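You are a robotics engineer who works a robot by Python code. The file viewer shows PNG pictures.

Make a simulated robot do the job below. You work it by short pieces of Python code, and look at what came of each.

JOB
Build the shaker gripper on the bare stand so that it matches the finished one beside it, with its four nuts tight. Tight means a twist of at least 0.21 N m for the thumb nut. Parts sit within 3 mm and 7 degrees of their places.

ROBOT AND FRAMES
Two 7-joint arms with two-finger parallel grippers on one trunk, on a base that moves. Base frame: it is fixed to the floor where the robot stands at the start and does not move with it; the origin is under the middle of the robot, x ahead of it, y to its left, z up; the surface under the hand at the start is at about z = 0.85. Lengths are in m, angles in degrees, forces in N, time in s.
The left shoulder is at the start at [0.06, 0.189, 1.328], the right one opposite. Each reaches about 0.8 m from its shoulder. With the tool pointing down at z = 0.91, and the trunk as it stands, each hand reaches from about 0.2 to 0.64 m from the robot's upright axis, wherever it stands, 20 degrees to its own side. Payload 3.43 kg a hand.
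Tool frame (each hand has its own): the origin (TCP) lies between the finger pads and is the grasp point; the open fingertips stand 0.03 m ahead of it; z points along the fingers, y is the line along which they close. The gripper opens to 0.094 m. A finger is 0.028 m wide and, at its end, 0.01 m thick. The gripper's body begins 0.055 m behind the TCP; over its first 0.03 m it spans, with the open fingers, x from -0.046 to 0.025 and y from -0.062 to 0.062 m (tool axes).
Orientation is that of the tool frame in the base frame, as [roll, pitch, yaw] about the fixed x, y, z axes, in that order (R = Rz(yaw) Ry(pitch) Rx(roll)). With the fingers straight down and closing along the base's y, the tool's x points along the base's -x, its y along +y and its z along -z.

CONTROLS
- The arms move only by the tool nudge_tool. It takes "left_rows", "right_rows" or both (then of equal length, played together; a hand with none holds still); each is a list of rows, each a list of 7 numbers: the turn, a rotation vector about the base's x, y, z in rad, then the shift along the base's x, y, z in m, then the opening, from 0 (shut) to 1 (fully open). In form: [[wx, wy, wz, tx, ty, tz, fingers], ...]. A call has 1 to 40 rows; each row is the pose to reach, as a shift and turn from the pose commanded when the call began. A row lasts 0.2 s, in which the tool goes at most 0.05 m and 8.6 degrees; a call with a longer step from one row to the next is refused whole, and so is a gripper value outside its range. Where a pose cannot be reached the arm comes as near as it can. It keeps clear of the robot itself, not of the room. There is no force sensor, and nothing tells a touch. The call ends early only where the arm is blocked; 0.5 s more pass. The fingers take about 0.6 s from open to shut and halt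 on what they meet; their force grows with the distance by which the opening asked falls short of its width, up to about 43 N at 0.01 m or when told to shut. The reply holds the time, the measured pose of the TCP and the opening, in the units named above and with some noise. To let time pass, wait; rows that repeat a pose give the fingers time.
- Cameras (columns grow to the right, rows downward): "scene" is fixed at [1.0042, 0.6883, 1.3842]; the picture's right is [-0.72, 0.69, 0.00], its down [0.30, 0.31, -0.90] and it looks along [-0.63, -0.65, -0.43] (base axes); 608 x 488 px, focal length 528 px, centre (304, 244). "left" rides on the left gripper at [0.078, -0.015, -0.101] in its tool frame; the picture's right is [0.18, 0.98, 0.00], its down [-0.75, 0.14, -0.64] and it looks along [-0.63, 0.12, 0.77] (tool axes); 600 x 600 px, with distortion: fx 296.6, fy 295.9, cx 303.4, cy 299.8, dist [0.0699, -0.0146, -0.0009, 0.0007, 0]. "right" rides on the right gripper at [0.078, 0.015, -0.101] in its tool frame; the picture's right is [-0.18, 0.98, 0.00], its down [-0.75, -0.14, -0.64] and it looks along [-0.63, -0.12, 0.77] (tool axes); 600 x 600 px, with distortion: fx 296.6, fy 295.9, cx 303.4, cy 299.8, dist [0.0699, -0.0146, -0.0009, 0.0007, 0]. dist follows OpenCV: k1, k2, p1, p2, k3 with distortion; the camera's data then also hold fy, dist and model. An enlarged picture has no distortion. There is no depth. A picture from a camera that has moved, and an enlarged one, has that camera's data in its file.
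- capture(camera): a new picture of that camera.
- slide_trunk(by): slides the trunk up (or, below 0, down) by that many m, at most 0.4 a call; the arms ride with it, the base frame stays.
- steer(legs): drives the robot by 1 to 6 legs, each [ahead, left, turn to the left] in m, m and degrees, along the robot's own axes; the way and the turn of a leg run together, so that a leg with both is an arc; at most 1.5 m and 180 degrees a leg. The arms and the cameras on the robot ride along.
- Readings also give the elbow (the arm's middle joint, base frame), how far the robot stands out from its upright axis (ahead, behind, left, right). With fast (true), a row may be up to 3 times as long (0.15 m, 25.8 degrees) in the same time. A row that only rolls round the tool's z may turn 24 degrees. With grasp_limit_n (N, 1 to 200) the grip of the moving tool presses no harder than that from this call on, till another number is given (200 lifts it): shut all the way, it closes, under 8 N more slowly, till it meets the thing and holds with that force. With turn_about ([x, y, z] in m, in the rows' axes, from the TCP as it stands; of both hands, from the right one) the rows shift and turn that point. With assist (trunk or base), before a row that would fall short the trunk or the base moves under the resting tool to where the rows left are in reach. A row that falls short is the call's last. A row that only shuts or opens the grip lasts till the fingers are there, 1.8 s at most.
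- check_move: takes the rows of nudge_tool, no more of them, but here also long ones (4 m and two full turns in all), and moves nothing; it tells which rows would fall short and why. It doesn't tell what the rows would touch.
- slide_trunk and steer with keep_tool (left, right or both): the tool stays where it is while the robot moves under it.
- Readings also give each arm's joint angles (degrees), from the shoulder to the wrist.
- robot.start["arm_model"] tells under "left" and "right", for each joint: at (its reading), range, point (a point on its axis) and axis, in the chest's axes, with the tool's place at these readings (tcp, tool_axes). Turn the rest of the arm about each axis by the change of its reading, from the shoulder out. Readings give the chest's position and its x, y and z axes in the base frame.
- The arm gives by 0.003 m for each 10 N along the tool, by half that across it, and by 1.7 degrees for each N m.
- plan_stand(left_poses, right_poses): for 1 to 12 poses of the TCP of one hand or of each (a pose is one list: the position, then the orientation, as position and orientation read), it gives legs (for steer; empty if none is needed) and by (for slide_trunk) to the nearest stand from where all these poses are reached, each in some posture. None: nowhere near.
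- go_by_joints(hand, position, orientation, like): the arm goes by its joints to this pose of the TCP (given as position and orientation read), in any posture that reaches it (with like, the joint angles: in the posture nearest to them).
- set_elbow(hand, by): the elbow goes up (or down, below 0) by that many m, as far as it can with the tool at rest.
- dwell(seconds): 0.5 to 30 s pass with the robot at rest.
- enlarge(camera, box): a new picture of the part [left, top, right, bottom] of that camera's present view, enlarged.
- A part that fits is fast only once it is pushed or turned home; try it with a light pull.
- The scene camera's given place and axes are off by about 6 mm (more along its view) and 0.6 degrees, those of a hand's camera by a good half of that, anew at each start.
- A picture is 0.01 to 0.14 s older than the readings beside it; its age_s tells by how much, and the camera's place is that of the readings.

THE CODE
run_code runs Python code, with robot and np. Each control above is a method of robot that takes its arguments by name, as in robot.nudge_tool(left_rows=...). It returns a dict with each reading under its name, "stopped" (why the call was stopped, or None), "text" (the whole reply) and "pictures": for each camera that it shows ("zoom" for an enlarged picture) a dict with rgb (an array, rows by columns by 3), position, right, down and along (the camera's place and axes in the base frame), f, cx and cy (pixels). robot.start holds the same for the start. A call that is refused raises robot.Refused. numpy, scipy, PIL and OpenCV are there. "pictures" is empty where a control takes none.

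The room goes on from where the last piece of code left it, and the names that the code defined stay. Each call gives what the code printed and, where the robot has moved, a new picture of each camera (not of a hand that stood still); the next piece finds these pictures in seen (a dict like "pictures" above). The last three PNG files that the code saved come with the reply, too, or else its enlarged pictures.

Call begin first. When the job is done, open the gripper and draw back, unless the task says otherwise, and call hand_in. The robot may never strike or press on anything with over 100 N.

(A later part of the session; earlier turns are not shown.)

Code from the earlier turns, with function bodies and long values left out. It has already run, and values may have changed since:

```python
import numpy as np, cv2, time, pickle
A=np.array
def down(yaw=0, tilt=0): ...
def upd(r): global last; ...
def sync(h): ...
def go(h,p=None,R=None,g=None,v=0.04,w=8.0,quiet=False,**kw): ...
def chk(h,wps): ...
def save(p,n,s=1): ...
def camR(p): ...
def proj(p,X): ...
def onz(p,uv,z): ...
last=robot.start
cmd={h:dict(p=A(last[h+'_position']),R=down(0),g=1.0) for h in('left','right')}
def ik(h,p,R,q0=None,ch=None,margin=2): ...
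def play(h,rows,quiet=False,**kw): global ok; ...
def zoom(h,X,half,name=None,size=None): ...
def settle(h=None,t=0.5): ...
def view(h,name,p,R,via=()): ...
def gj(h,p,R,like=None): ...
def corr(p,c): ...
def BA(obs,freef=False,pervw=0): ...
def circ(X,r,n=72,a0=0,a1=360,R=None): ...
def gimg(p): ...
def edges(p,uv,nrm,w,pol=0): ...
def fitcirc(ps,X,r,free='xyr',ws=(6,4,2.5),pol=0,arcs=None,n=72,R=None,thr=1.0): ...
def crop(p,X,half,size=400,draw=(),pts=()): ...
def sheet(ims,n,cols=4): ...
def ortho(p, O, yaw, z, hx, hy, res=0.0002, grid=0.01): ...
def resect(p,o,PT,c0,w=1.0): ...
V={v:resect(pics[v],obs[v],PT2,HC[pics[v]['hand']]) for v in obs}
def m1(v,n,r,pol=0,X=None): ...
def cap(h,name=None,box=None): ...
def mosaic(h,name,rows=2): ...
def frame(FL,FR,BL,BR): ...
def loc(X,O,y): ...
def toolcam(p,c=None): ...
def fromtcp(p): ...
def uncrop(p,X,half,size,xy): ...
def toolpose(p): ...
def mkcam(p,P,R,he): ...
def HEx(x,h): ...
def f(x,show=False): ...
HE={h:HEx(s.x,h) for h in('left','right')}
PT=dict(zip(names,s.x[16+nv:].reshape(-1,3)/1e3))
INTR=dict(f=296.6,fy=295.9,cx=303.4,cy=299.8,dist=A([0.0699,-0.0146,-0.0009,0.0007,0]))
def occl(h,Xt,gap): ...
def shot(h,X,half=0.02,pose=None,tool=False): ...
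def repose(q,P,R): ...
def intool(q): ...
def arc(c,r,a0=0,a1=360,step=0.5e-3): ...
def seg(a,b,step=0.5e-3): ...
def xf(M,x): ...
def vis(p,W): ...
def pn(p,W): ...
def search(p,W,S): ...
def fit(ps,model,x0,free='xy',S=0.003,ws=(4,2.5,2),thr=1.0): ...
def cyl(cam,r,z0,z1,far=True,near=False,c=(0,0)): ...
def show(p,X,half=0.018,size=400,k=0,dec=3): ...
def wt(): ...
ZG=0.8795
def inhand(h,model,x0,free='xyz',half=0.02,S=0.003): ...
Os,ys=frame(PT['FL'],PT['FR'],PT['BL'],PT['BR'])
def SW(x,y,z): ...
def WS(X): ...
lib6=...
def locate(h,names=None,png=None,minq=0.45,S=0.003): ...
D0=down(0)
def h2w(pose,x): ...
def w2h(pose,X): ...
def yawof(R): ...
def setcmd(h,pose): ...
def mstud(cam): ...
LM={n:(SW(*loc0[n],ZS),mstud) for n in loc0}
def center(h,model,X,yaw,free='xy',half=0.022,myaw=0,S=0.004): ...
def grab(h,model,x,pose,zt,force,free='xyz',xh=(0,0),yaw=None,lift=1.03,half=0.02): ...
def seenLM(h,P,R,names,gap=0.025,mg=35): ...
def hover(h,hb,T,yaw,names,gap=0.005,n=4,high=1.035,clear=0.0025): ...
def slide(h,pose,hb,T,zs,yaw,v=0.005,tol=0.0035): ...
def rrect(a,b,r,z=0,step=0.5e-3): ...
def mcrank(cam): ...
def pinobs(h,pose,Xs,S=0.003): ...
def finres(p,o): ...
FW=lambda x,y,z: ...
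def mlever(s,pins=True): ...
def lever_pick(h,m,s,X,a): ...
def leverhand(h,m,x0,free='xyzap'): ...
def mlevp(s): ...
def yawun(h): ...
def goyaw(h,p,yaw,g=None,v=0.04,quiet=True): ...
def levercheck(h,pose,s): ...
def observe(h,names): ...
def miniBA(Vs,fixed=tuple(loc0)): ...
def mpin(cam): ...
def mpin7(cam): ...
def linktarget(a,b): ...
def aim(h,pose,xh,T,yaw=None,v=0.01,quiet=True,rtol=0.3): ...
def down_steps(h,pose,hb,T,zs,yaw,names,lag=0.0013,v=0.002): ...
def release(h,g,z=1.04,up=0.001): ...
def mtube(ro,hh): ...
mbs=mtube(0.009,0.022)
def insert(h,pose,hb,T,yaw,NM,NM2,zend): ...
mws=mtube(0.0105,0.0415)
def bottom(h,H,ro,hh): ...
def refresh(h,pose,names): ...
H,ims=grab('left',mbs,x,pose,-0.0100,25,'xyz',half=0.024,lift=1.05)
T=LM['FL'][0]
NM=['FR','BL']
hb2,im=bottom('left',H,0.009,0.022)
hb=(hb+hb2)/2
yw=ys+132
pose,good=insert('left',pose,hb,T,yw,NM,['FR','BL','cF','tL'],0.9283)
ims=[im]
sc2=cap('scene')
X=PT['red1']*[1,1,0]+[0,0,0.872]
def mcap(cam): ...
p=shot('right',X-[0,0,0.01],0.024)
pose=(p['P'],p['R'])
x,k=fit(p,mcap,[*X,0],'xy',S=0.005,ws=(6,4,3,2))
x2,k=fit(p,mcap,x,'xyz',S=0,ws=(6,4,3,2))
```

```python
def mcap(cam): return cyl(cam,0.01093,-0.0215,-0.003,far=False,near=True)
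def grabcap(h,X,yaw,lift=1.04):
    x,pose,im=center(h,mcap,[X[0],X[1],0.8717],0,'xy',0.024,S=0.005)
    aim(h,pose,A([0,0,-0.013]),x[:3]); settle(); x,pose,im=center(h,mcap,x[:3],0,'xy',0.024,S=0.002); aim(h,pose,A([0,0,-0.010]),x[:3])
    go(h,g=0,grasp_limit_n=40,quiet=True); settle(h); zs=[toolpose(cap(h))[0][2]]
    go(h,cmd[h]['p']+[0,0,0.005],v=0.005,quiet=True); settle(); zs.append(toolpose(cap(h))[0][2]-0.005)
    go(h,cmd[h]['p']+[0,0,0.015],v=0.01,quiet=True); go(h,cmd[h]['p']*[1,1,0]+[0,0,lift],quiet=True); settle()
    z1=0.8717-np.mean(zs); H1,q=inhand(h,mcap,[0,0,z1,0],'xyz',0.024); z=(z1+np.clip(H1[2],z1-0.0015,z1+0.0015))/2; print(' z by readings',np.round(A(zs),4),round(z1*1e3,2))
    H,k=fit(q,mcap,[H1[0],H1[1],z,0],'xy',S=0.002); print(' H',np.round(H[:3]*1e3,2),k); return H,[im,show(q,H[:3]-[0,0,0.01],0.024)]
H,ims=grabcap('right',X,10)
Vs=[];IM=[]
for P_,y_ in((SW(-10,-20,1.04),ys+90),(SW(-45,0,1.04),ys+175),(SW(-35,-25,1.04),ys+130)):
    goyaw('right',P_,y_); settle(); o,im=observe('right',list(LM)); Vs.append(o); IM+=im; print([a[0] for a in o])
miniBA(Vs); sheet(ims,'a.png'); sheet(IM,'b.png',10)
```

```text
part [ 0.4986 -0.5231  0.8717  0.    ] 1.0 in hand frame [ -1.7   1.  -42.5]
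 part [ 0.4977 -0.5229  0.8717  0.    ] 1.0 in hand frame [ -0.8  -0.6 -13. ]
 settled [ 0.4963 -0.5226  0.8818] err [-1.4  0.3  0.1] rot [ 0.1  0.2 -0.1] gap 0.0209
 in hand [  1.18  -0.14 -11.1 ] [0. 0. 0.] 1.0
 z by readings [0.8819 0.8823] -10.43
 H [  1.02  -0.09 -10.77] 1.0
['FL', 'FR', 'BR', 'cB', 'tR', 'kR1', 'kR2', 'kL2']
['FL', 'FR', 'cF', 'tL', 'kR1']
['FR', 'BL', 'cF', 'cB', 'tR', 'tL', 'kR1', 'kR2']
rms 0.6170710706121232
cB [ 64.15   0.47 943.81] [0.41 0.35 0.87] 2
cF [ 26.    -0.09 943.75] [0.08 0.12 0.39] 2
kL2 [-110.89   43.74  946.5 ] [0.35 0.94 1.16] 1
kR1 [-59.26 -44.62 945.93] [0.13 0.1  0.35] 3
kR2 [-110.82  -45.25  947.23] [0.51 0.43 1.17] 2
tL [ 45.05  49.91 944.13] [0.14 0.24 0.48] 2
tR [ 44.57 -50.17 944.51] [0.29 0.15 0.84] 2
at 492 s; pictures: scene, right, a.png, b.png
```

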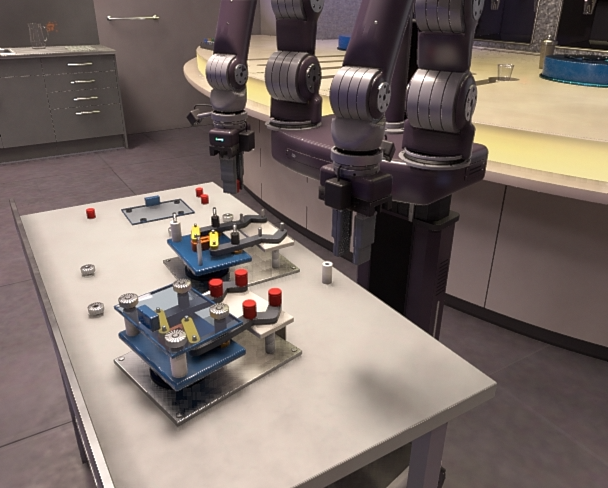

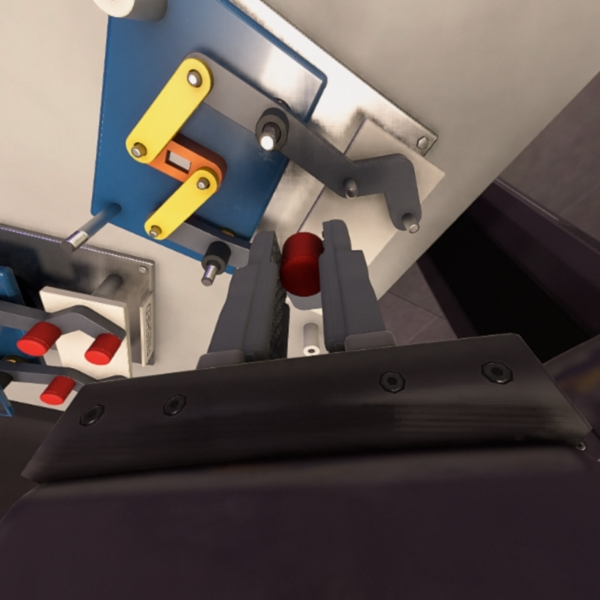

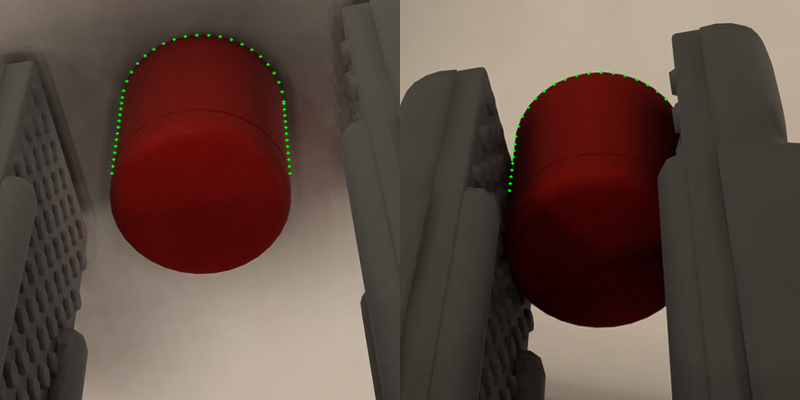

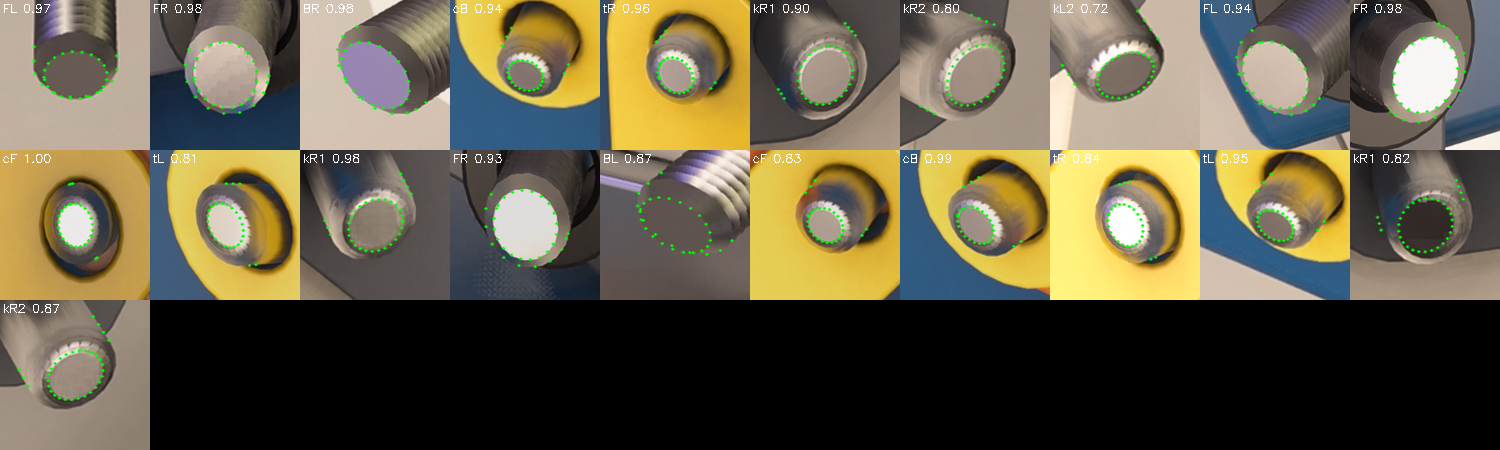

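```python
def fixz():
    for n in LM:
        if n[0]=='k': LM[n]=(LM[n][0]*[1,1,0]+[0,0,0.9461],LM[n][1])
        if n[0] in 'ct': LM[n]=(LM[n][0]*[1,1,0]+[0,0,0.9439],LM[n][1])
fixz()
hb=H[:3]-[0,0,0.022]
for n in('kR1','kL1'):
    T=LM[n][0]; print(n,{y:seenLM('right',T-hb+[0,0,0.003],down(ys+y),[k for k in LM if k!=n],mg=25) for y in(90,120,150,180,210,240,270)})
```

```text
kR1 {90: ['FR', 'cB', 'tR', 'kR2'], 120: ['FR', 'cF', 'cB', 'tR', 'tL'], 150: ['FL', 'FR', 'cF'], 180: ['FR', 'BL', 'cF', 'kR2', 'kL1'], 210: ['FR', 'kL1', 'kL2'], 240: ['FR', 'tR', 'kL1', 'kL2'], 270: ['FR', 'cF', 'tR', 'kL2']}
kL1 {90: ['FL', 'BL', 'cF', 'tL', 'kL2'], 120: ['FL', 'cF', 'tL', 'kR2'], 150: ['FL', 'tL', 'kR1', 'kR2'], 180: ['FL', 'kR1', 'kR2', 'kL2'], 210: ['FL', 'cF', 'kR1'], 240: ['FL', 'cF', 'tL'], 270: ['FL', 'cF', 'cB', 'tL']}
at 492 s; pictures: none, as the robot has not moved
```

```python
def sight(h,n,hb,yaw,NM,fwd=0.012,up=0.016):
    R=down(yaw); P=LM[n][0]+(R*D0.inv()).apply(A([fwd,0,up])-hb)
    goyaw(h,[P[0],P[1],1.035],yaw); go(h,P,quiet=True); settle(); pose=locate(h,NM); refresh(h,pose,[n]); return pose
def hover2(h,pose,hb,T,yaw,NM,n=4,clear=0.0025):
    aim(h,pose,hb,T+[0,0,0.007],yaw); settle(); pose=locate(h,NM,minq=0.35); print('  at',WS(h2w(pose,hb)))
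    for i in range(n):
        aim(h,pose,hb,A(T)+[0,0,clear],yaw,rtol=0.5); settle(); pose=locate(h,NM,minq=0.35); e=h2w(pose,hb)-T; print('  at',WS(h2w(pose,hb)))
        if np.linalg.norm(e[:2])<0.0005: break
    return pose
yw=ys+148; NM=['FL','FR','cF']
pose=sight('right','kR1',hb,yw,NM); T=LM['kR1'][0]
pose=hover2('right',pose,hb,T,yw,NM)
pose=down_steps('right',pose,hb,T,[0.9463,0.9435,0.940,0.935,0.931,0.9275],yw,NM,lag=0.0016)
x,q=inhand('right',mcap,H,'xy',0.024); save(show(q,x[:3]-[0,0,0.01],0.024,500),'a.png')
```

```text
locate ['FL', 'FR', 'cF'] corr [-1.   0.8 -0.3 -0.   0.7 -0.6] res 1.0 sd [0.07 0.11 0.24] true-cmd [-0.4  0.8 -0.2] [-0.03  0.1  -0.38]
  kR1 [-59.58 -44.24 946.1 ] moved 0.5 0.79
 locate ['FL', 'FR', 'cF'] corr [-0.9  0.3 -0.7 -0.1  0.1 -0.6] res 0.5 sd [0.06 0.13 0.24] true-cmd [-0.5 -0.1 -0.8] [-0.04  0.1   0.12]
  at [-60.13 -44.49 952.31]
 locate ['FL', 'FR', 'cF'] corr [-0.3  0.7 -0.5 -0.4 -0.3 -0.3] res 0.6 sd [0.06 0.13 0.23] true-cmd [0.3 0.2 1.3] [0.01 0.06 0.  ]
  at [-59.4  -44.02 949.86]
 locate ['FL', 'FR', 'cF'] corr [-0.8  0.5 -1.  -0.4 -0.1 -1.4] res 0.8 sd [0.06 0.14 0.24] true-cmd [ 0.2 -0.4  0.1] [-0.01 -0.02  0.02]
  want z 946.3 at [-59.34 -44.56 946.4 ]
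 locate ['FL', 'FR', 'cF'] corr [-0.5  0.2 -0.2  0.1 -0.2  0.1] res 0.5 sd [0.06 0.13 0.22] true-cmd [-0.6 -0.2  0.2] [-0.03 -0.1  -0.01]
  want z 943.5 at [-60.08 -44.53 943.73]
 locate ['FL', 'FR', 'cF'] corr [-1.2 -0.2 -0.9 -0.   0.  -0.5] res 0.4 sd [0.05 0.13 0.22] true-cmd [ 0.2  0.2 -0.6] [-0.01  0.08 -0.01]
  want z 940.0 at [-59.44 -44.02 939.41]
 locate ['FL', 'FR', 'cF'] corr [-1.   0.7 -1.2 -0.5 -0.2 -1.3] res 0.7 sd [0.06 0.14 0.23] true-cmd [ 0.1 -0.2  0.1] [0.03 0.02 0.02]
  want z 935.0 at [-59.47 -44.39 935.08]
 locate ['FL', 'FR', 'cF'] corr [-0.3  0.3 -0.  -0.  -0.4 -0.5] res 0.6 sd [0.06 0.13 0.21] true-cmd [-0.6 -0.3 -0.4] [-0.02 -0.06 -0.  ]
  want z 931.0 at [-60.07 -44.64 930.56]
 locate ['FL', 'FR', 'cF'] corr [-0.8  0.3 -0.7 -0.1 -0.3  0.2] res 0.5 sd [0.05 0.13 0.21] true-cmd [0.1 0.7 0.5] [-0.01  0.05 -0.03]
  want z 927.5 at [-59.65 -43.51 928.03]
 in hand [  0.89  -0.09 -10.77] [0. 0. 0.] 0.95
at 505 s; pictures: scene, right, a.png
```

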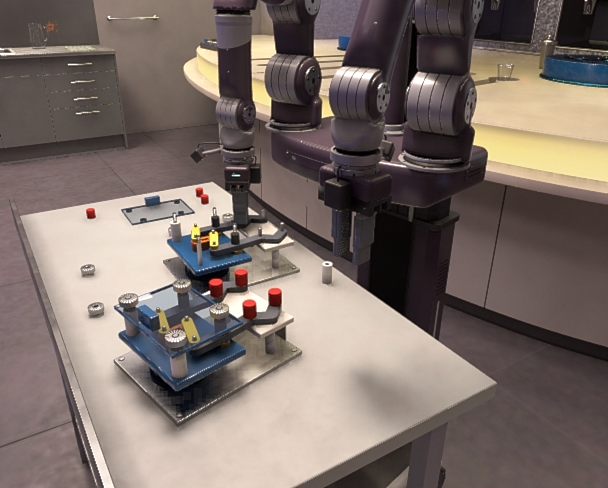

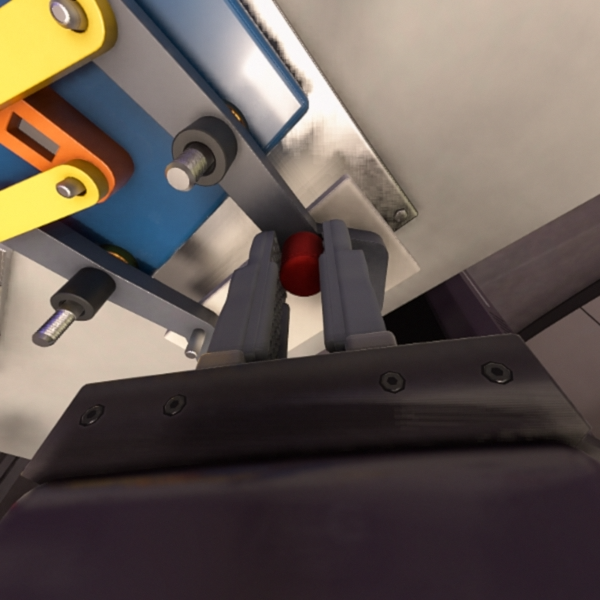

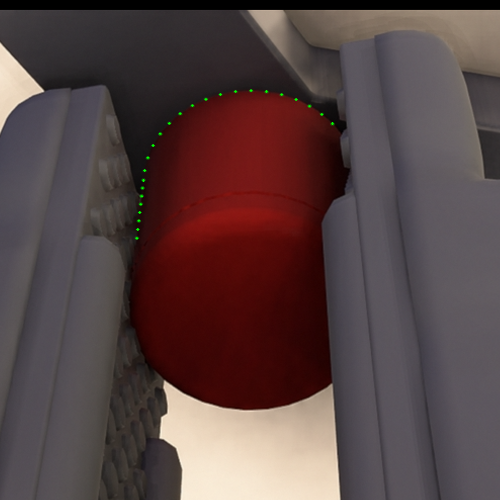

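```python
def seat(h,pose,hb,NM,d=0.0025):
    go(h,cmd[h]['p']-[0,0,d],v=0.002,quiet=True); settle(); p2=locate(h,NM); print('  pushed, at',WS(h2w(p2,hb))); go(h,cmd[h]['p']+[0,0,d-0.0005],quiet=True)
seat('right',pose,hb,NM); release('right',0.32,1.035)
X=PT['red2']
goyaw('right',[0.45,-0.35,1.04],40); goyaw('right',[X[0]-0.02,X[1]+0.02,1.02],-30,g=0.40)
print(chk('right',[([X[0],X[1],0.96],None,None),([X[0],X[1],0.88],None,None)]))
save(cap('scene',None,[180,190,300,280]),'a.png')
```

```text
locate ['FL', 'FR', 'cF'] corr [-1.3  0.1 -0.3 -0.1 -0.5 -0.6] res 0.6 sd [0.05 0.14 0.21] true-cmd [0.1 0.3 2.9] [-0.02 -0.06 -0.02]
  pushed, at [-59.49 -43.92 927.92]
every row is in reach
at 515 s; pictures: scene, right, a.png
```

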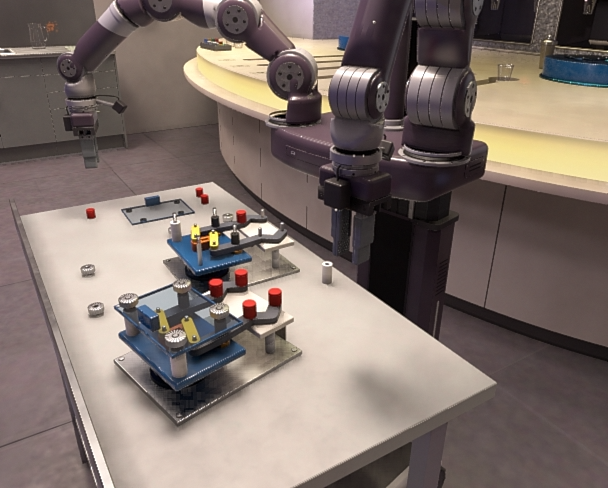

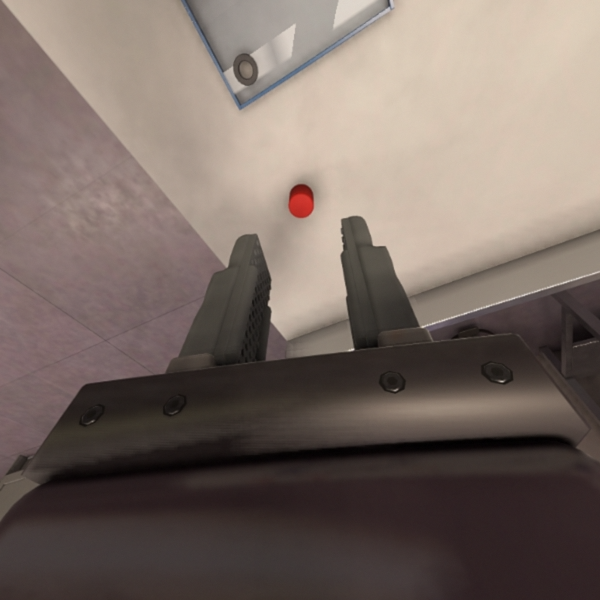

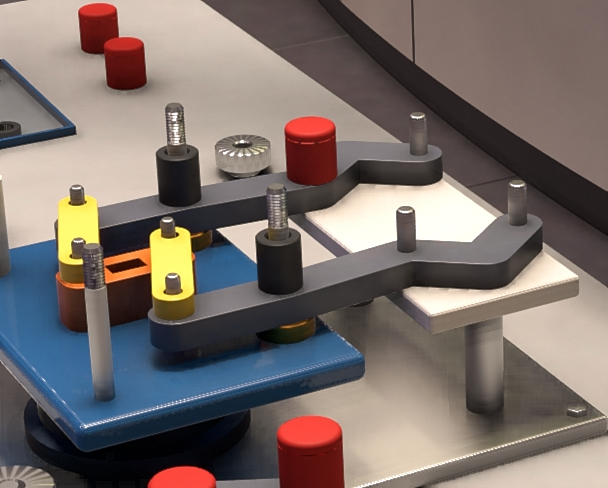

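```python
LM.pop('kR1')
go('right',[X[0],X[1],0.96],quiet=True); go('right',[X[0],X[1],ZG+0.035],quiet=True); settle()
H,ims=grabcap('right',X,-30,lift=0.98); hb=H[:3]-[0,0,0.022]
goyaw('right',[0.47,-0.50,1.045],-10); goyaw('right',[0.44,-0.2,1.045],60)
yw=ys+95; NM=['FL','BL','FR','cF','tL']
pose=sight('right','kL1',hb,yw,NM); T=LM['kL1'][0]
pose=hover2('right',pose,hb,T,yw,NM)
pose=down_steps('right',pose,hb,T,[0.9463,0.9435,0.940,0.935,0.931,0.9278],yw,NM,lag=0.0016)
x,q=inhand('right',mcap,H,'xy',0.024); sheet(ims+[show(q,x[:3]-[0,0,0.01],0.024)],'a.png')
```

```text
part [ 0.5106 -0.5966  0.8717  0.    ] 1.0 in hand frame [ -3.6  -0.  -42.1]
 part [ 0.5098 -0.5963  0.8717  0.    ] 1.0 in hand frame [  0.5   0.5 -14.8]
 settled [ 0.5089 -0.5963  0.8824] err [-0.9  0.   0.7] rot [0.1 0.  0. ] gap 0.021
 in hand [ 0.03 -0.16 -9.42] [0. 0. 0.] 1.0
 z by readings [0.8816 0.8805] -9.36
 H [ 0.02 -0.16 -9.39] 1.0
 locate ['FL', 'BL', 'cF', 'tL'] corr [-0.7  0.9 -1.6  0.8  0.6 -0.9] res 0.9 sd [0.14 0.11 0.22] true-cmd [-0.4  2.3  0.7] [-0.16  0.03 -0.08]
  kL1 [-59.01  43.78 946.1 ] moved 0.46 0.95
 locate ['FL', 'BL', 'cF', 'tL'] corr [-0.5  1.1 -1.5  0.6  0.5 -1.4] res 0.9 sd [0.14 0.12 0.21] true-cmd [-0.2  0.2  0.2] [0.07 0.   0.06]
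  at [-59.3   43.96 953.3 ]
 locate ['FL', 'BL', 'cF', 'tL'] corr [-0.3  0.8 -1.6  0.5  0.5 -0.9] res 0.8 sd [0.14 0.11 0.2 ] true-cmd [ 1.2 -0.7 -0.7] [-0.02 -0.01 -0.03]
  at [-57.71  43.32 947.86]
 locate ['FL', 'BL', 'cF', 'tL'] corr [-1.   1.1 -0.5  0.4  0.5 -1.2] res 0.9 sd [0.14 0.12 0.2 ] true-cmd [-0.5 -0.5 -0.1] [ 0.02 -0.02  0.02]
  at [-59.41  43.18 948.55]
 locate ['FL', 'BL', 'cF', 'tL'] corr [-0.8  0.5 -0.5  0.2  0.2 -0.8] res 1.0 sd [0.14 0.11 0.19] true-cmd [ 0.3 -0.  -0.6] [ 0.02  0.03 -0.01]
  at [-58.68  43.82 948.01]
 locate ['FL', 'BL', 'cF', 'tL'] corr [-1.1  0.8 -1.2  0.6  0.7 -1.4] res 0.9 sd [0.14 0.12 0.2 ] true-cmd [-0.7  0.4 -0.5] [-0.06 -0.05 -0.  ]
  want z 946.3 at [-59.76  43.94 945.82]
 locate ['FL', 'BL', 'cF', 'tL'] corr [-0.5  1.1 -0.9  0.5  0.2 -1.4] res 0.8 sd [0.14 0.12 0.19] true-cmd [-0.1 -0.1  0.3] [0.03 0.04 0.01]
  want z 943.5 at [-59.08  43.68 943.8 ]
 locate ['FL', 'BL', 'cF', 'tL'] corr [-0.1  1.3 -1.6  0.3  0.1 -1.2] res 3.5 sd [0.14 0.11 0.19] true-cmd [-0.2 -0.  -0.1] [-0.02 -0.02 -0.02]
  want z 940.0 at [-59.21  43.69 939.86]
 locate ['FL', 'cF', 'tL'] corr [-1.   0.8 -1.5  0.5 -0.8 -1.2] res 5.5 sd [0.16 0.12 0.2 ] true-cmd [-0.5  0.6 -0.1] [ 0.02 -0.02 -0.02]
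  want z 935.0 at [-59.62  44.31 934.93]
 locate ['FL', 'cF', 'tL'] corr [-1.   1.  -1.  -0.1  1.8  0.2] res 1.8 sd [0.16 0.11 0.21] true-cmd [0.8 0.  0.6] [-0.08  0.11  0.08]
  want z 931.0 at [-58.33  43.91 931.59]
 locate ['FL', 'cF', 'tL'] corr [-0.1  1.  -0.7 -0.2  1.3  0.7] res 1.9 sd [0.15 0.11 0.18] true-cmd [ 0.5 -0.3  0.4] [0.09 0.1  0.08]
  want z 927.8 at [-58.52  43.65 928.17]
 in hand [-0.1  -0.1  -9.39] [0. 0. 0.] 0.96
at 546 s; pictures: scene, right, a.png
```

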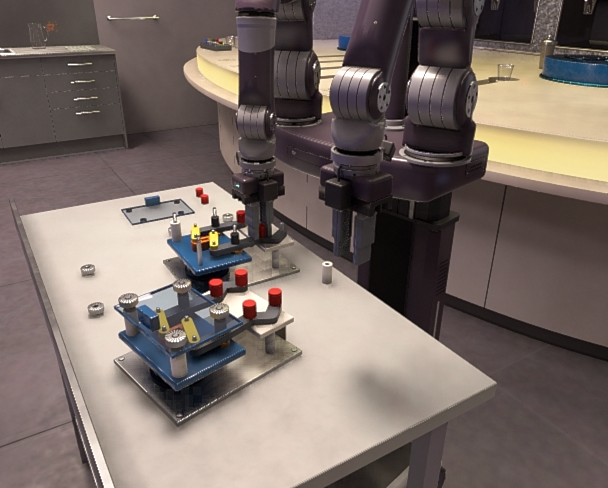

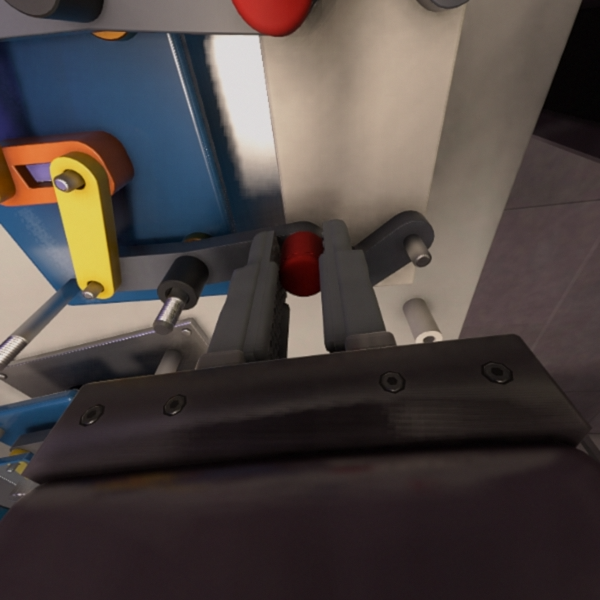

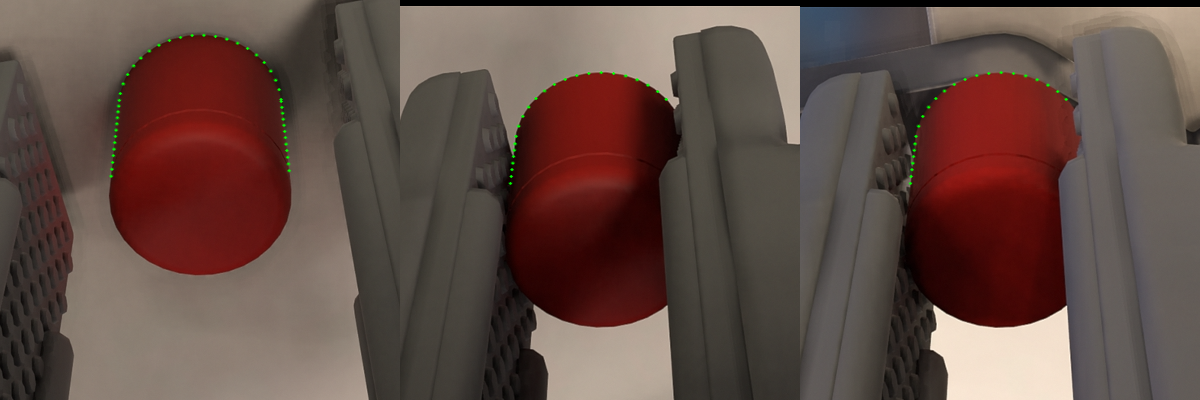

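```python
seat('right',pose,hb,['FL','cF']); release('right',0.32,1.05); LM.pop('kL1')
goyaw('right',[0.45,-0.35,1.06],0)
r=upd(robot.steer(legs=[[-0.10,0,0]])); print(r['stopped'],r['robot x, y, heading']); settle(); sync('left'); sync('right')
X=A([0.3124,0.0632,0.8905])
goyaw('left',[X[0],X[1],1.03],-70,g=0.38); print(chk('left',[([X[0],X[1],0.895],None,None)])); go('left',[X[0],X[1],0.937]); settle(); print(last['left_joint angles'])
x,pose,im=center('left',mws,X,0,'xyz',0.035); save(im,'a.png')
```

```text
locate ['FL', 'cF'] corr [-0.1  1.  -0.6  0.2  0.1  0.1] res 0.1 sd [0.15 0.1  0.18] true-cmd [ 0.5 -0.3  2.9] [0.13 0.01 0.05]
  pushed, at [-58.49  43.69 928.18]
None [0.0097, -0.0048, 0.0]
every row is in reach
left t 559.2 p [0.3127 0.0603 0.935 ] err mm [ 0.3 -2.9 -2. ] rot [0.2 0.4 0.1] gap 0.0352
[-27.8, 19.5, 45.9, 108.8, 1.4, 6.0, -43.7]
 part [0.3131 0.0611 0.8914 0.    ] 0.86 in hand frame [  0.4   0.8 -43.6]
at 560 s; pictures: scene, right, left, a.png
```

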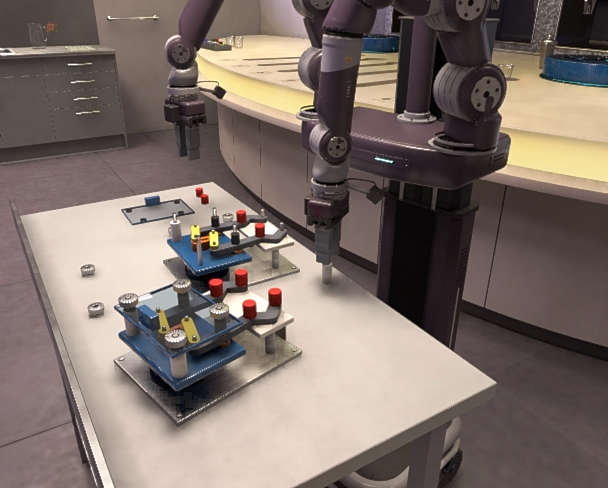

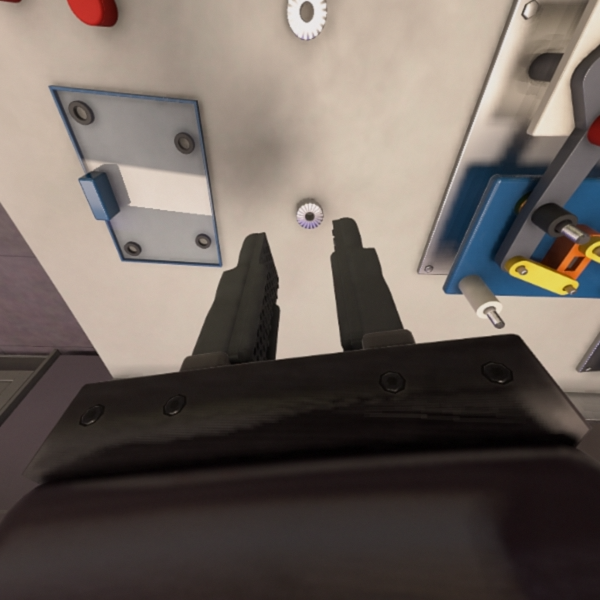

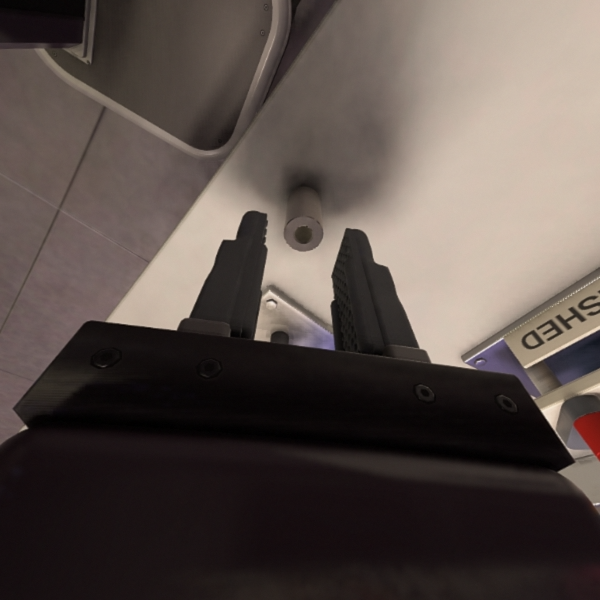

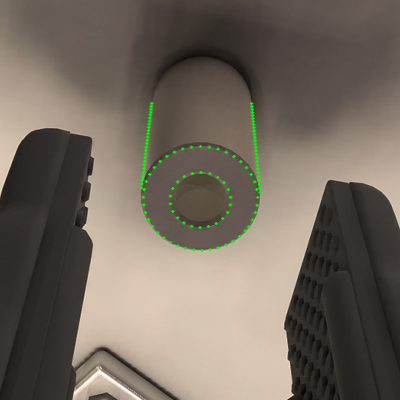

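```python
H,ims=grab('left',mws,x,pose,-0.0100,25,'xyz',half=0.03,lift=0.99)
hb,im=bottom('left',H,0.0105,0.0415); ims.append(im)
r=upd(robot.slide_trunk(by=0.07)); settle(); sync('left'); sync('right')
T=LM['BL'][0]
print({y:seenLM('left',T-hb+[0,0,0.003],down(ys+y),['FL','FR','BR','tL','tR','cF','cB'],mg=25) for y in range(-180,101,15)})
sheet(ims,'a.png')
```

```text
part [0.3128 0.0623 0.8911 0.    ] 0.84 in hand frame [  1.    0.3 -13.8]
 settled [0.3128 0.0609 0.9014] err [-0.  -1.4  0.3] rot [-0.2 -0.2 -0.1] gap 0.0188
 settled [0.3116 0.0605 0.9905] err [-1.2 -1.8  0.5] rot [-0.2 -0.2 -0.1] gap 0.0188
 in hand [ -0.29  -0.1  -10.53] [69.93  0.    0.  ] 0.86
 bottom [ -0.49  -0.09 -52.03] 1.0
{-180: ['BR', 'tL', 'tR'], -165: ['BR', 'tL'], -150: ['BR', 'tL'], -135: ['cF'], -120: ['cB'], -105: ['FL', 'cB'], -90: ['FL'], -75: ['FL', 'tL', 'cF'], -60: ['FL', 'FR', 'tL', 'tR', 'cF'], -45: ['FL', 'FR', 'tL', 'tR', 'cF', 'cB'], -30: ['FL', 'BR', 'tL', 'tR', 'cF', 'cB'], -15: ['BR', 'tL', 'tR', 'cF', 'cB'], 0: ['BR', 'tL', 'tR', 'cF', 'cB'], 15: ['tL', 'cB'], 30: ['FL', 'tL', 'cB'], 45: ['FL', 'tL', 'cB'], 60: ['FL', 'tL', 'cB'], 75: ['FL', 'tL', 'cF', 'cB'], 90: ['FL', 'tL', 'cF', 'cB']}
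at 568 s; pictures: scene, right, left, a.png
```

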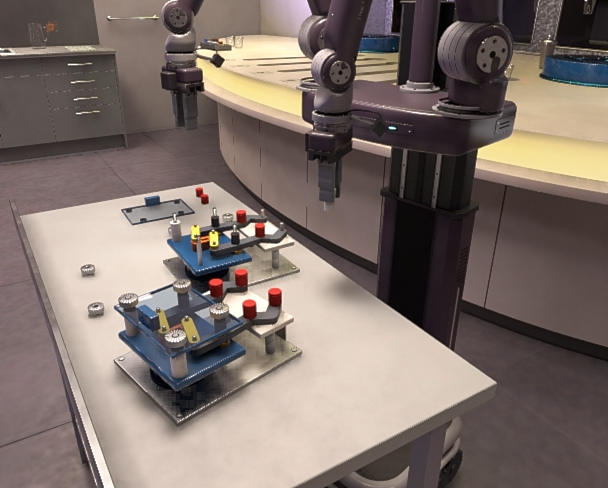

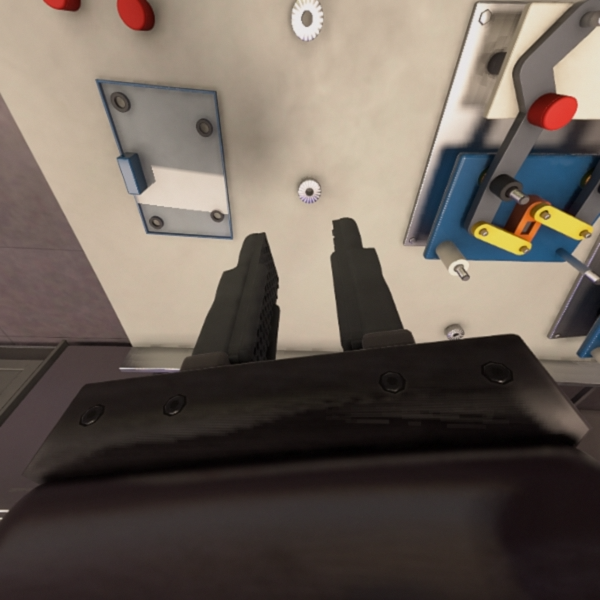

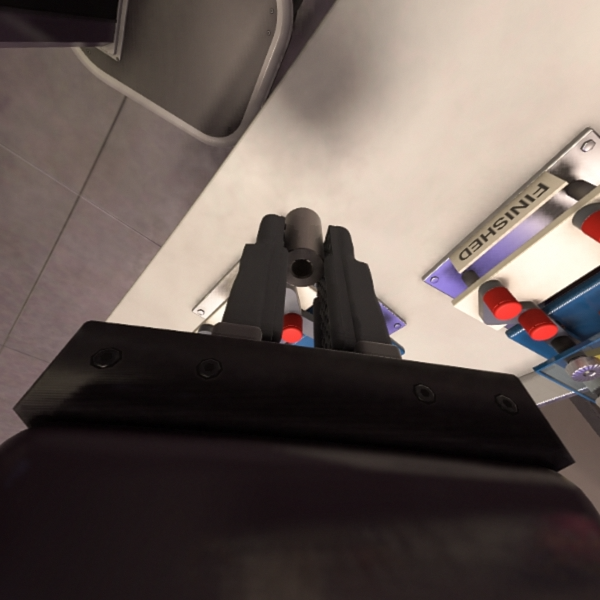

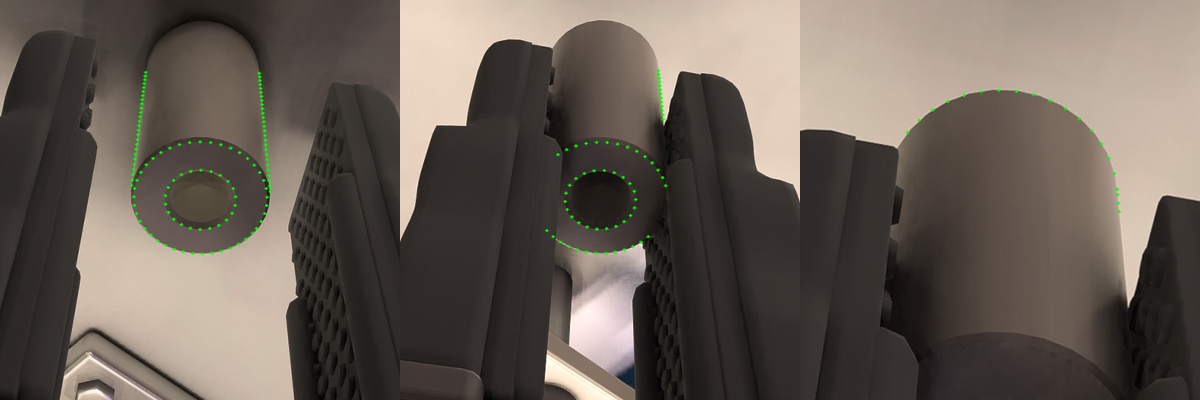

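```python
yw=ys-42; NM=['FL','FR','BR']
pose=hover('left',hb,T,yw,NM,high=1.06,n=3); refresh('left',pose,['cF','cB','tR','tL'])
pose,good=insert('left',pose,hb,T,yw,NM+['cB','tL'],['FR','FL','cF','tL','cB'],0.9088)
ims=[]
if good:
    release('left',0.31,1.03); settle(); pose=locate('left',['FL','FR','BL','BR']); X=SW(82,66,0.95); p=shot('left',X,0.03,pose); x,k=fit(p,mws,[*X,0],'xyz'); print(WS(x[:3]),k); ims.append(show(p,X,0.03))
sheet(ims or locate.ims,'a.png')
```

```text
locate ['FL', 'FR', 'BR'] corr [-0.9  0.1 -0.5  0.1  0.  -0.8] res 0.3 sd [0.1  0.12 0.25] true-cmd [-0.5  1.2 -1. ] [ 0.28 -0.05 -0.16]
  at [ 81.23  67.31 977.99]
 locate ['FL', 'FR', 'BR'] corr [-0.9  0.2 -0.9  0.5  0.   0.5] res 0.3 sd [0.1  0.12 0.25] true-cmd [-0.7  0.3  0.6] [-0.01  0.34  0.3 ]
  at [ 80.94  66.02 974.12]
 locate ['FL', 'FR'] corr [-0.9  0.4 -0.3  0.2  0.   0. ] res 0.1 sd [0.1  0.14 0.3 ] true-cmd [0.5 0.2 0.2] [ 0.02 -0.3  -0.18]
  at [ 82.68  66.41 973.69]
 locate ['FL', 'FR'] corr [-1.1 -0.4  0.2 -0.1  0.2 -0.4] res 0.2 sd [0.1  0.14 0.3 ] true-cmd [-0.1 -0.5 -0.5] [-0.21  0.04 -0.17]
  at [ 82.06  65.29 972.98]
  cF [ 26.15  -0.27 943.9 ] moved 0.23 0.76
  cB [ 64.18   0.21 943.9 ] moved 0.26 0.82
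  tR [ 45.25 -50.38 943.9 ] moved 0.71 0.94
  tL [ 45.06  49.73 943.9 ] moved 0.19 0.87
 locate ['FL', 'FR', 'cB', 'tL'] corr [ 0.1  0.6  0.4 -0.  -0.2 -0.4] res 0.3 sd [0.09 0.11 0.2 ] true-cmd [-0.4 -0.3  0.2] [ 0.03  0.06 -0.01]
  want z 971.3 at [ 81.65  65.62 971.46]
 locate ['FL', 'cB', 'tL'] corr [-0.8  0.2  0.2 -0.2  0.1 -0.4] res 0.3 sd [0.1  0.13 0.26] true-cmd [ 0.3  0.5 -0.2] [-0.01 -0.    0.04]
  want z 968.0 at [ 82.17  66.55 967.8 ]
 locate ['FL', 'cB', 'tL'] corr [-0.4  0.5 -0.1 -0.   0.  -0.2] res 0.1 sd [0.09 0.13 0.24] true-cmd [-0.  -0.7 -0.3] [ 0.   -0.03 -0.04]
  want z 961.0 at [ 82.17  65.34 960.72]
 locate ['FL', 'cF', 'tL', 'cB'] corr [-0.7  1.  -0.  -0.1 -0.1 -0.4] res 0.3 sd [0.08 0.11 0.21] true-cmd [0.5 0.4 0.2] [-0.01  0.02  0.01]
  want z 949.0 at [ 82.38  66.46 949.16]
 locate ['FL', 'cF', 'tL', 'cB'] corr [-0.5 -0.4 -0.5 -0.4 -0.  -0.6] res 0.5 sd [0.07 0.11 0.18] true-cmd [-0.8  0.5  0.4] [ 0.03 -0.05  0.02]
  want z 935.0 at [ 81.16  66.32 935.39]
 locate ['FL', 'cF', 'tL', 'cB'] corr [-0.6  0.1 -0.3 -0.2 -0.1 -0.4] res 0.4 sd [0.05 0.1  0.15] true-cmd [-0.3  0.2  0.3] [-0.04  0.05 -0.01]
  want z 921.0 at [ 81.6   66.05 921.35]
 locate ['FL', 'cF', 'tL', 'cB'] corr [-0.8  0.4 -0.2 -0.7 -0.1 -0.2] res 0.4 sd [0.05 0.09 0.14] true-cmd [ 0.4 -0.4  0.4] [ 0.09  0.02 -0.03]
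  want z 911.8 at [ 82.41  65.81 912.15]
 locate ['FL', 'cF', 'tL', 'cB'] corr [ 0.   0.5  0.4 -0.3 -0.3 -0.2] res 0.4 sd [0.05 0.09 0.13] true-cmd [ 0.2 -0.1  0.9] [-0.12 -0.05  0.02]
  want z 908.3 at [ 82.25  65.82 909.17]
 locate ['FL', 'FR', 'BL', 'BR'] corr [ 0.1 -0.5 -0.1 -0.1  0.3 -0.4] res 0.4 sd [0.09 0.1  0.17] true-cmd [-0.9  0.   0.1] [-0.06  0.07  0.03]
[ 81.97  65.96 950.43] 0.91
at 590 s; pictures: scene, left, a.png
```

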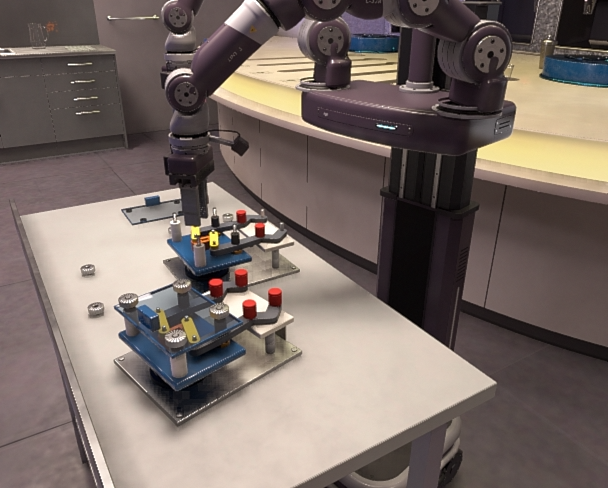

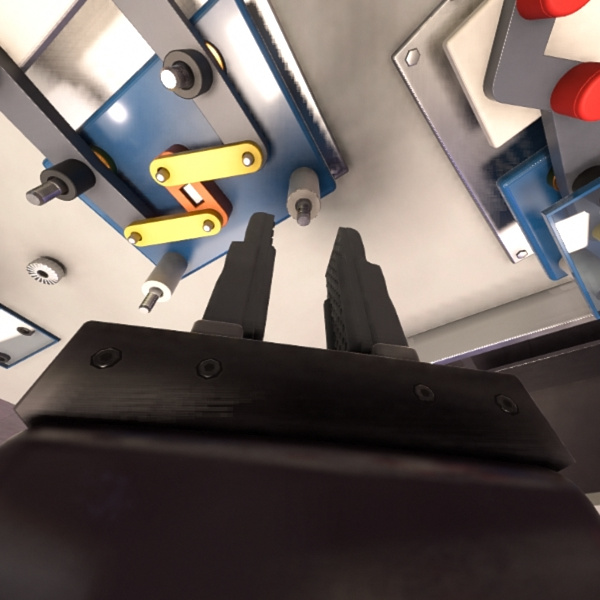

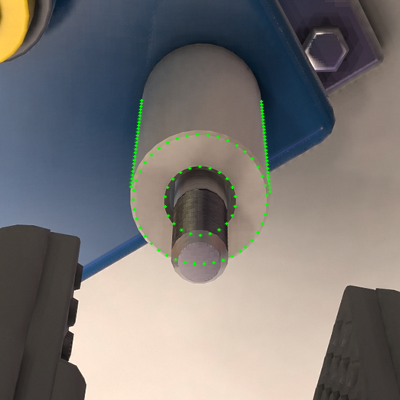

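```python
go('left',cmd['left']['p']*[1,1,0]+[0,0,1.07],quiet=True); goyaw('left',[0.38,0.26,1.13],0)
r=upd(robot.slide_trunk(by=-0.07)); settle(); sync('left'); sync('right')
X3=onz(V['R6m'],(856,243),0.873); X4=onz(V['R6m'],(635,293),0.873); print(X3,X4)
goyaw('right',[X3[0],X3[1],1.03],-95,g=0.38); go('right',[X3[0],X3[1],ZG+0.035],quiet=True); settle()
H,ims=grabcap('right',X3,-95); hb=H[:3]-[0,0,0.022]
def mcapL(cam): return np.concatenate([cyl(cam,0.01093,-0.021,-0.003,far=False,near=True),cyl(cam,0.0102,0,0.0015,far=True)[:-6]])
LM['capR']=(SW(-59.5,-44,0.950),mcapL); LM['capL']=(SW(-58.6,43.7,0.950),mcapL)
for n in('kR2','kL2'):
    T=LM[n][0]; print(n,{y:seenLM('right',T-hb+[0,0,0.003],down(ys+y),[k for k in LM if k!=n],mg=25) for y in range(-150,181,30)})
sheet(ims,'a.png')
```

```text
[ 0.2349 -0.4808  0.873 ] [ 0.2137 -0.5374  0.873 ]
 part [ 0.2355 -0.4797  0.8717  0.    ] 1.0 in hand frame [ -1.6   0.3 -38.3]
 part [ 0.2349 -0.4792  0.8717  0.    ] 1.0 in hand frame [  0.5   0.6 -14.5]
 settled [ 0.2361 -0.4795  0.882 ] err [ 1.1 -0.3  0.3] rot [0.1 0.1 0. ] gap 0.0208
 in hand [  0.43  -0.08 -11.28] [0. 0. 0.] 0.97
 z by readings [0.8818 0.8829] -10.66
 H [  0.28  -0.04 -10.97] 0.97
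kR2 {-150: ['kL2', 'capR'], -120: ['FL', 'cB', 'kL2', 'capR'], -90: ['capR'], -60: ['capL'], -30: ['kL2', 'capL'], 0: ['kL2', 'capR', 'capL'], 30: ['kL2'], 60: [], 90: ['FR', 'cF', 'cB'], 120: ['FL', 'capR'], 150: ['capR', 'capL'], 180: ['kL2', 'capR', 'capL']}
kL2 {-150: ['cB', 'kR2', 'capR', 'capL'], -120: ['capR', 'capL'], -90: ['cF', 'capL'], -60: [], -30: [], 0: ['kR2', 'capL'], 30: ['kR2', 'capR'], 60: ['cF', 'cB', 'kR2', 'capR'], 90: ['FL', 'tL', 'capR'], 120: ['capL'], 150: ['FR', 'kR2', 'capL'], 180: ['kR2', 'capR', 'capL']}
at 607 s; pictures: scene, right, left, a.png
```

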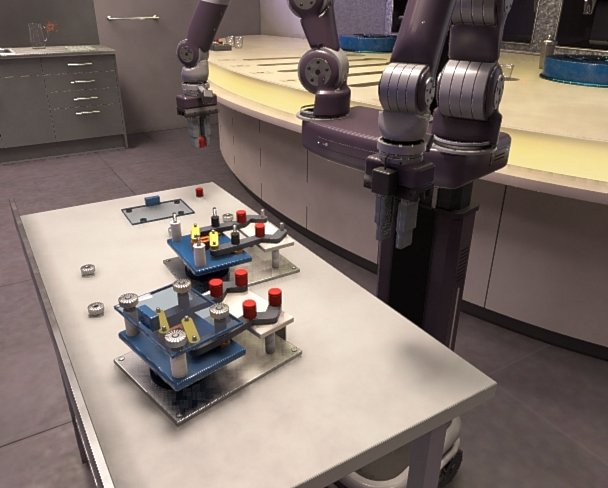

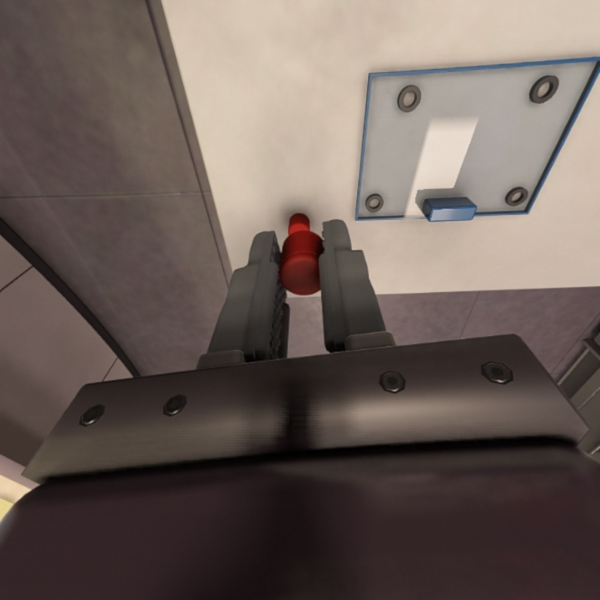

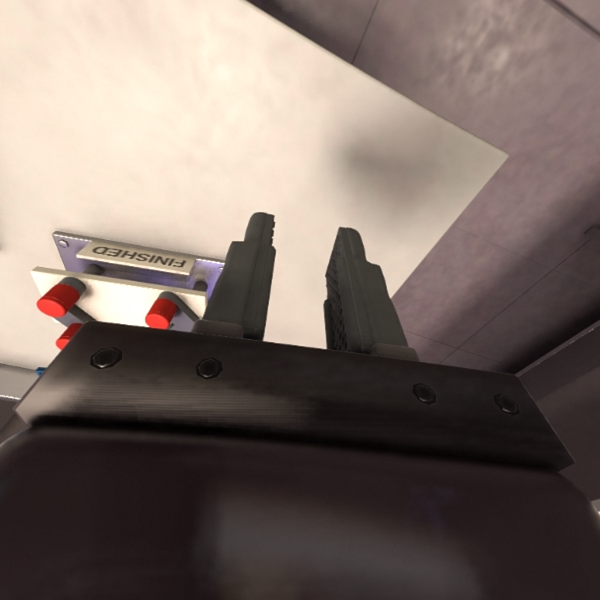

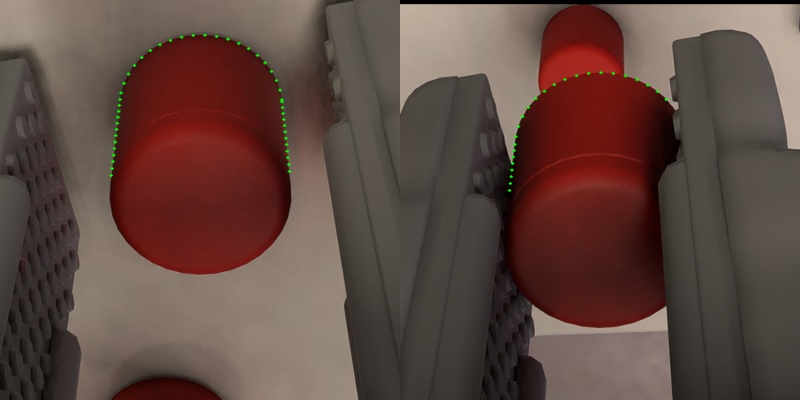

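```python
LM.pop('capR'); LM.pop('capL')
def infov(b,X):
    c=(X-b['position'])@camR(b); return c[2]>0.02 and np.hypot(c[0],c[1])/c[2]<1.4
def seenLM(h,P,R,names,gap=0.025,mg=35):
    b=mkcam(INTR,P,R,HE[h]); out=[]
    for n in names:
        X=LM[n][0]; uv=proj(b,[X])[0]
        if infov(b,X) and min(uv)>mg and max(uv)<600-mg and not occl(h,R.inv().apply(circ(X,0.006,8)-P),gap).any(): out.append(n)
    return out
lib6=lib6.replace("if np.dot(X-b['position'],b['along'])<0.02 or min(uv)<14","if not infov(b,X) or min(uv)<14"); _g=goyaw; exec(lib6); goyaw=_g
for n in('kR2','kL2'):
    T=LM[n][0]; print(n,{y:seenLM('right',T-hb+[0,0,0.003],down(ys+y),[k for k in LM if k!=n],mg=20) for y in range(-150,181,15)})
```

```text
kR2 {-150: ['kL2'], -135: ['kL2'], -120: ['kL2'], -105: ['kL2'], -90: [], -75: ['FR'], -60: [], -45: ['cF', 'kL2'], -30: ['kL2'], -15: ['kL2'], 0: ['kL2'], 15: ['kL2'], 30: ['kL2'], 45: [], 60: [], 75: ['FR', 'tR'], 90: ['FR', 'cF', 'cB'], 105: ['FR', 'cF', 'tL'], 120: ['FL'], 135: [], 150: [], 165: ['kL2'], 180: ['kL2']}
kL2 {-150: ['kR2'], -135: [], -120: [], -105: [], -90: ['cF'], -75: ['FL'], -60: [], -45: [], -30: [], -15: ['kR2'], 0: ['kR2'], 15: ['kR2'], 30: ['kR2'], 45: ['FR', 'cF', 'tR', 'kR2'], 60: ['cF', 'cB', 'kR2'], 75: ['FL', 'cF', 'tL', 'kR2'], 90: ['FL', 'tL'], 105: ['FL'], 120: [], 135: ['kR2'], 150: ['kR2'], 165: ['kR2'], 180: ['kR2']}
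at 607 s; pictures: none, as the robot has not moved
```

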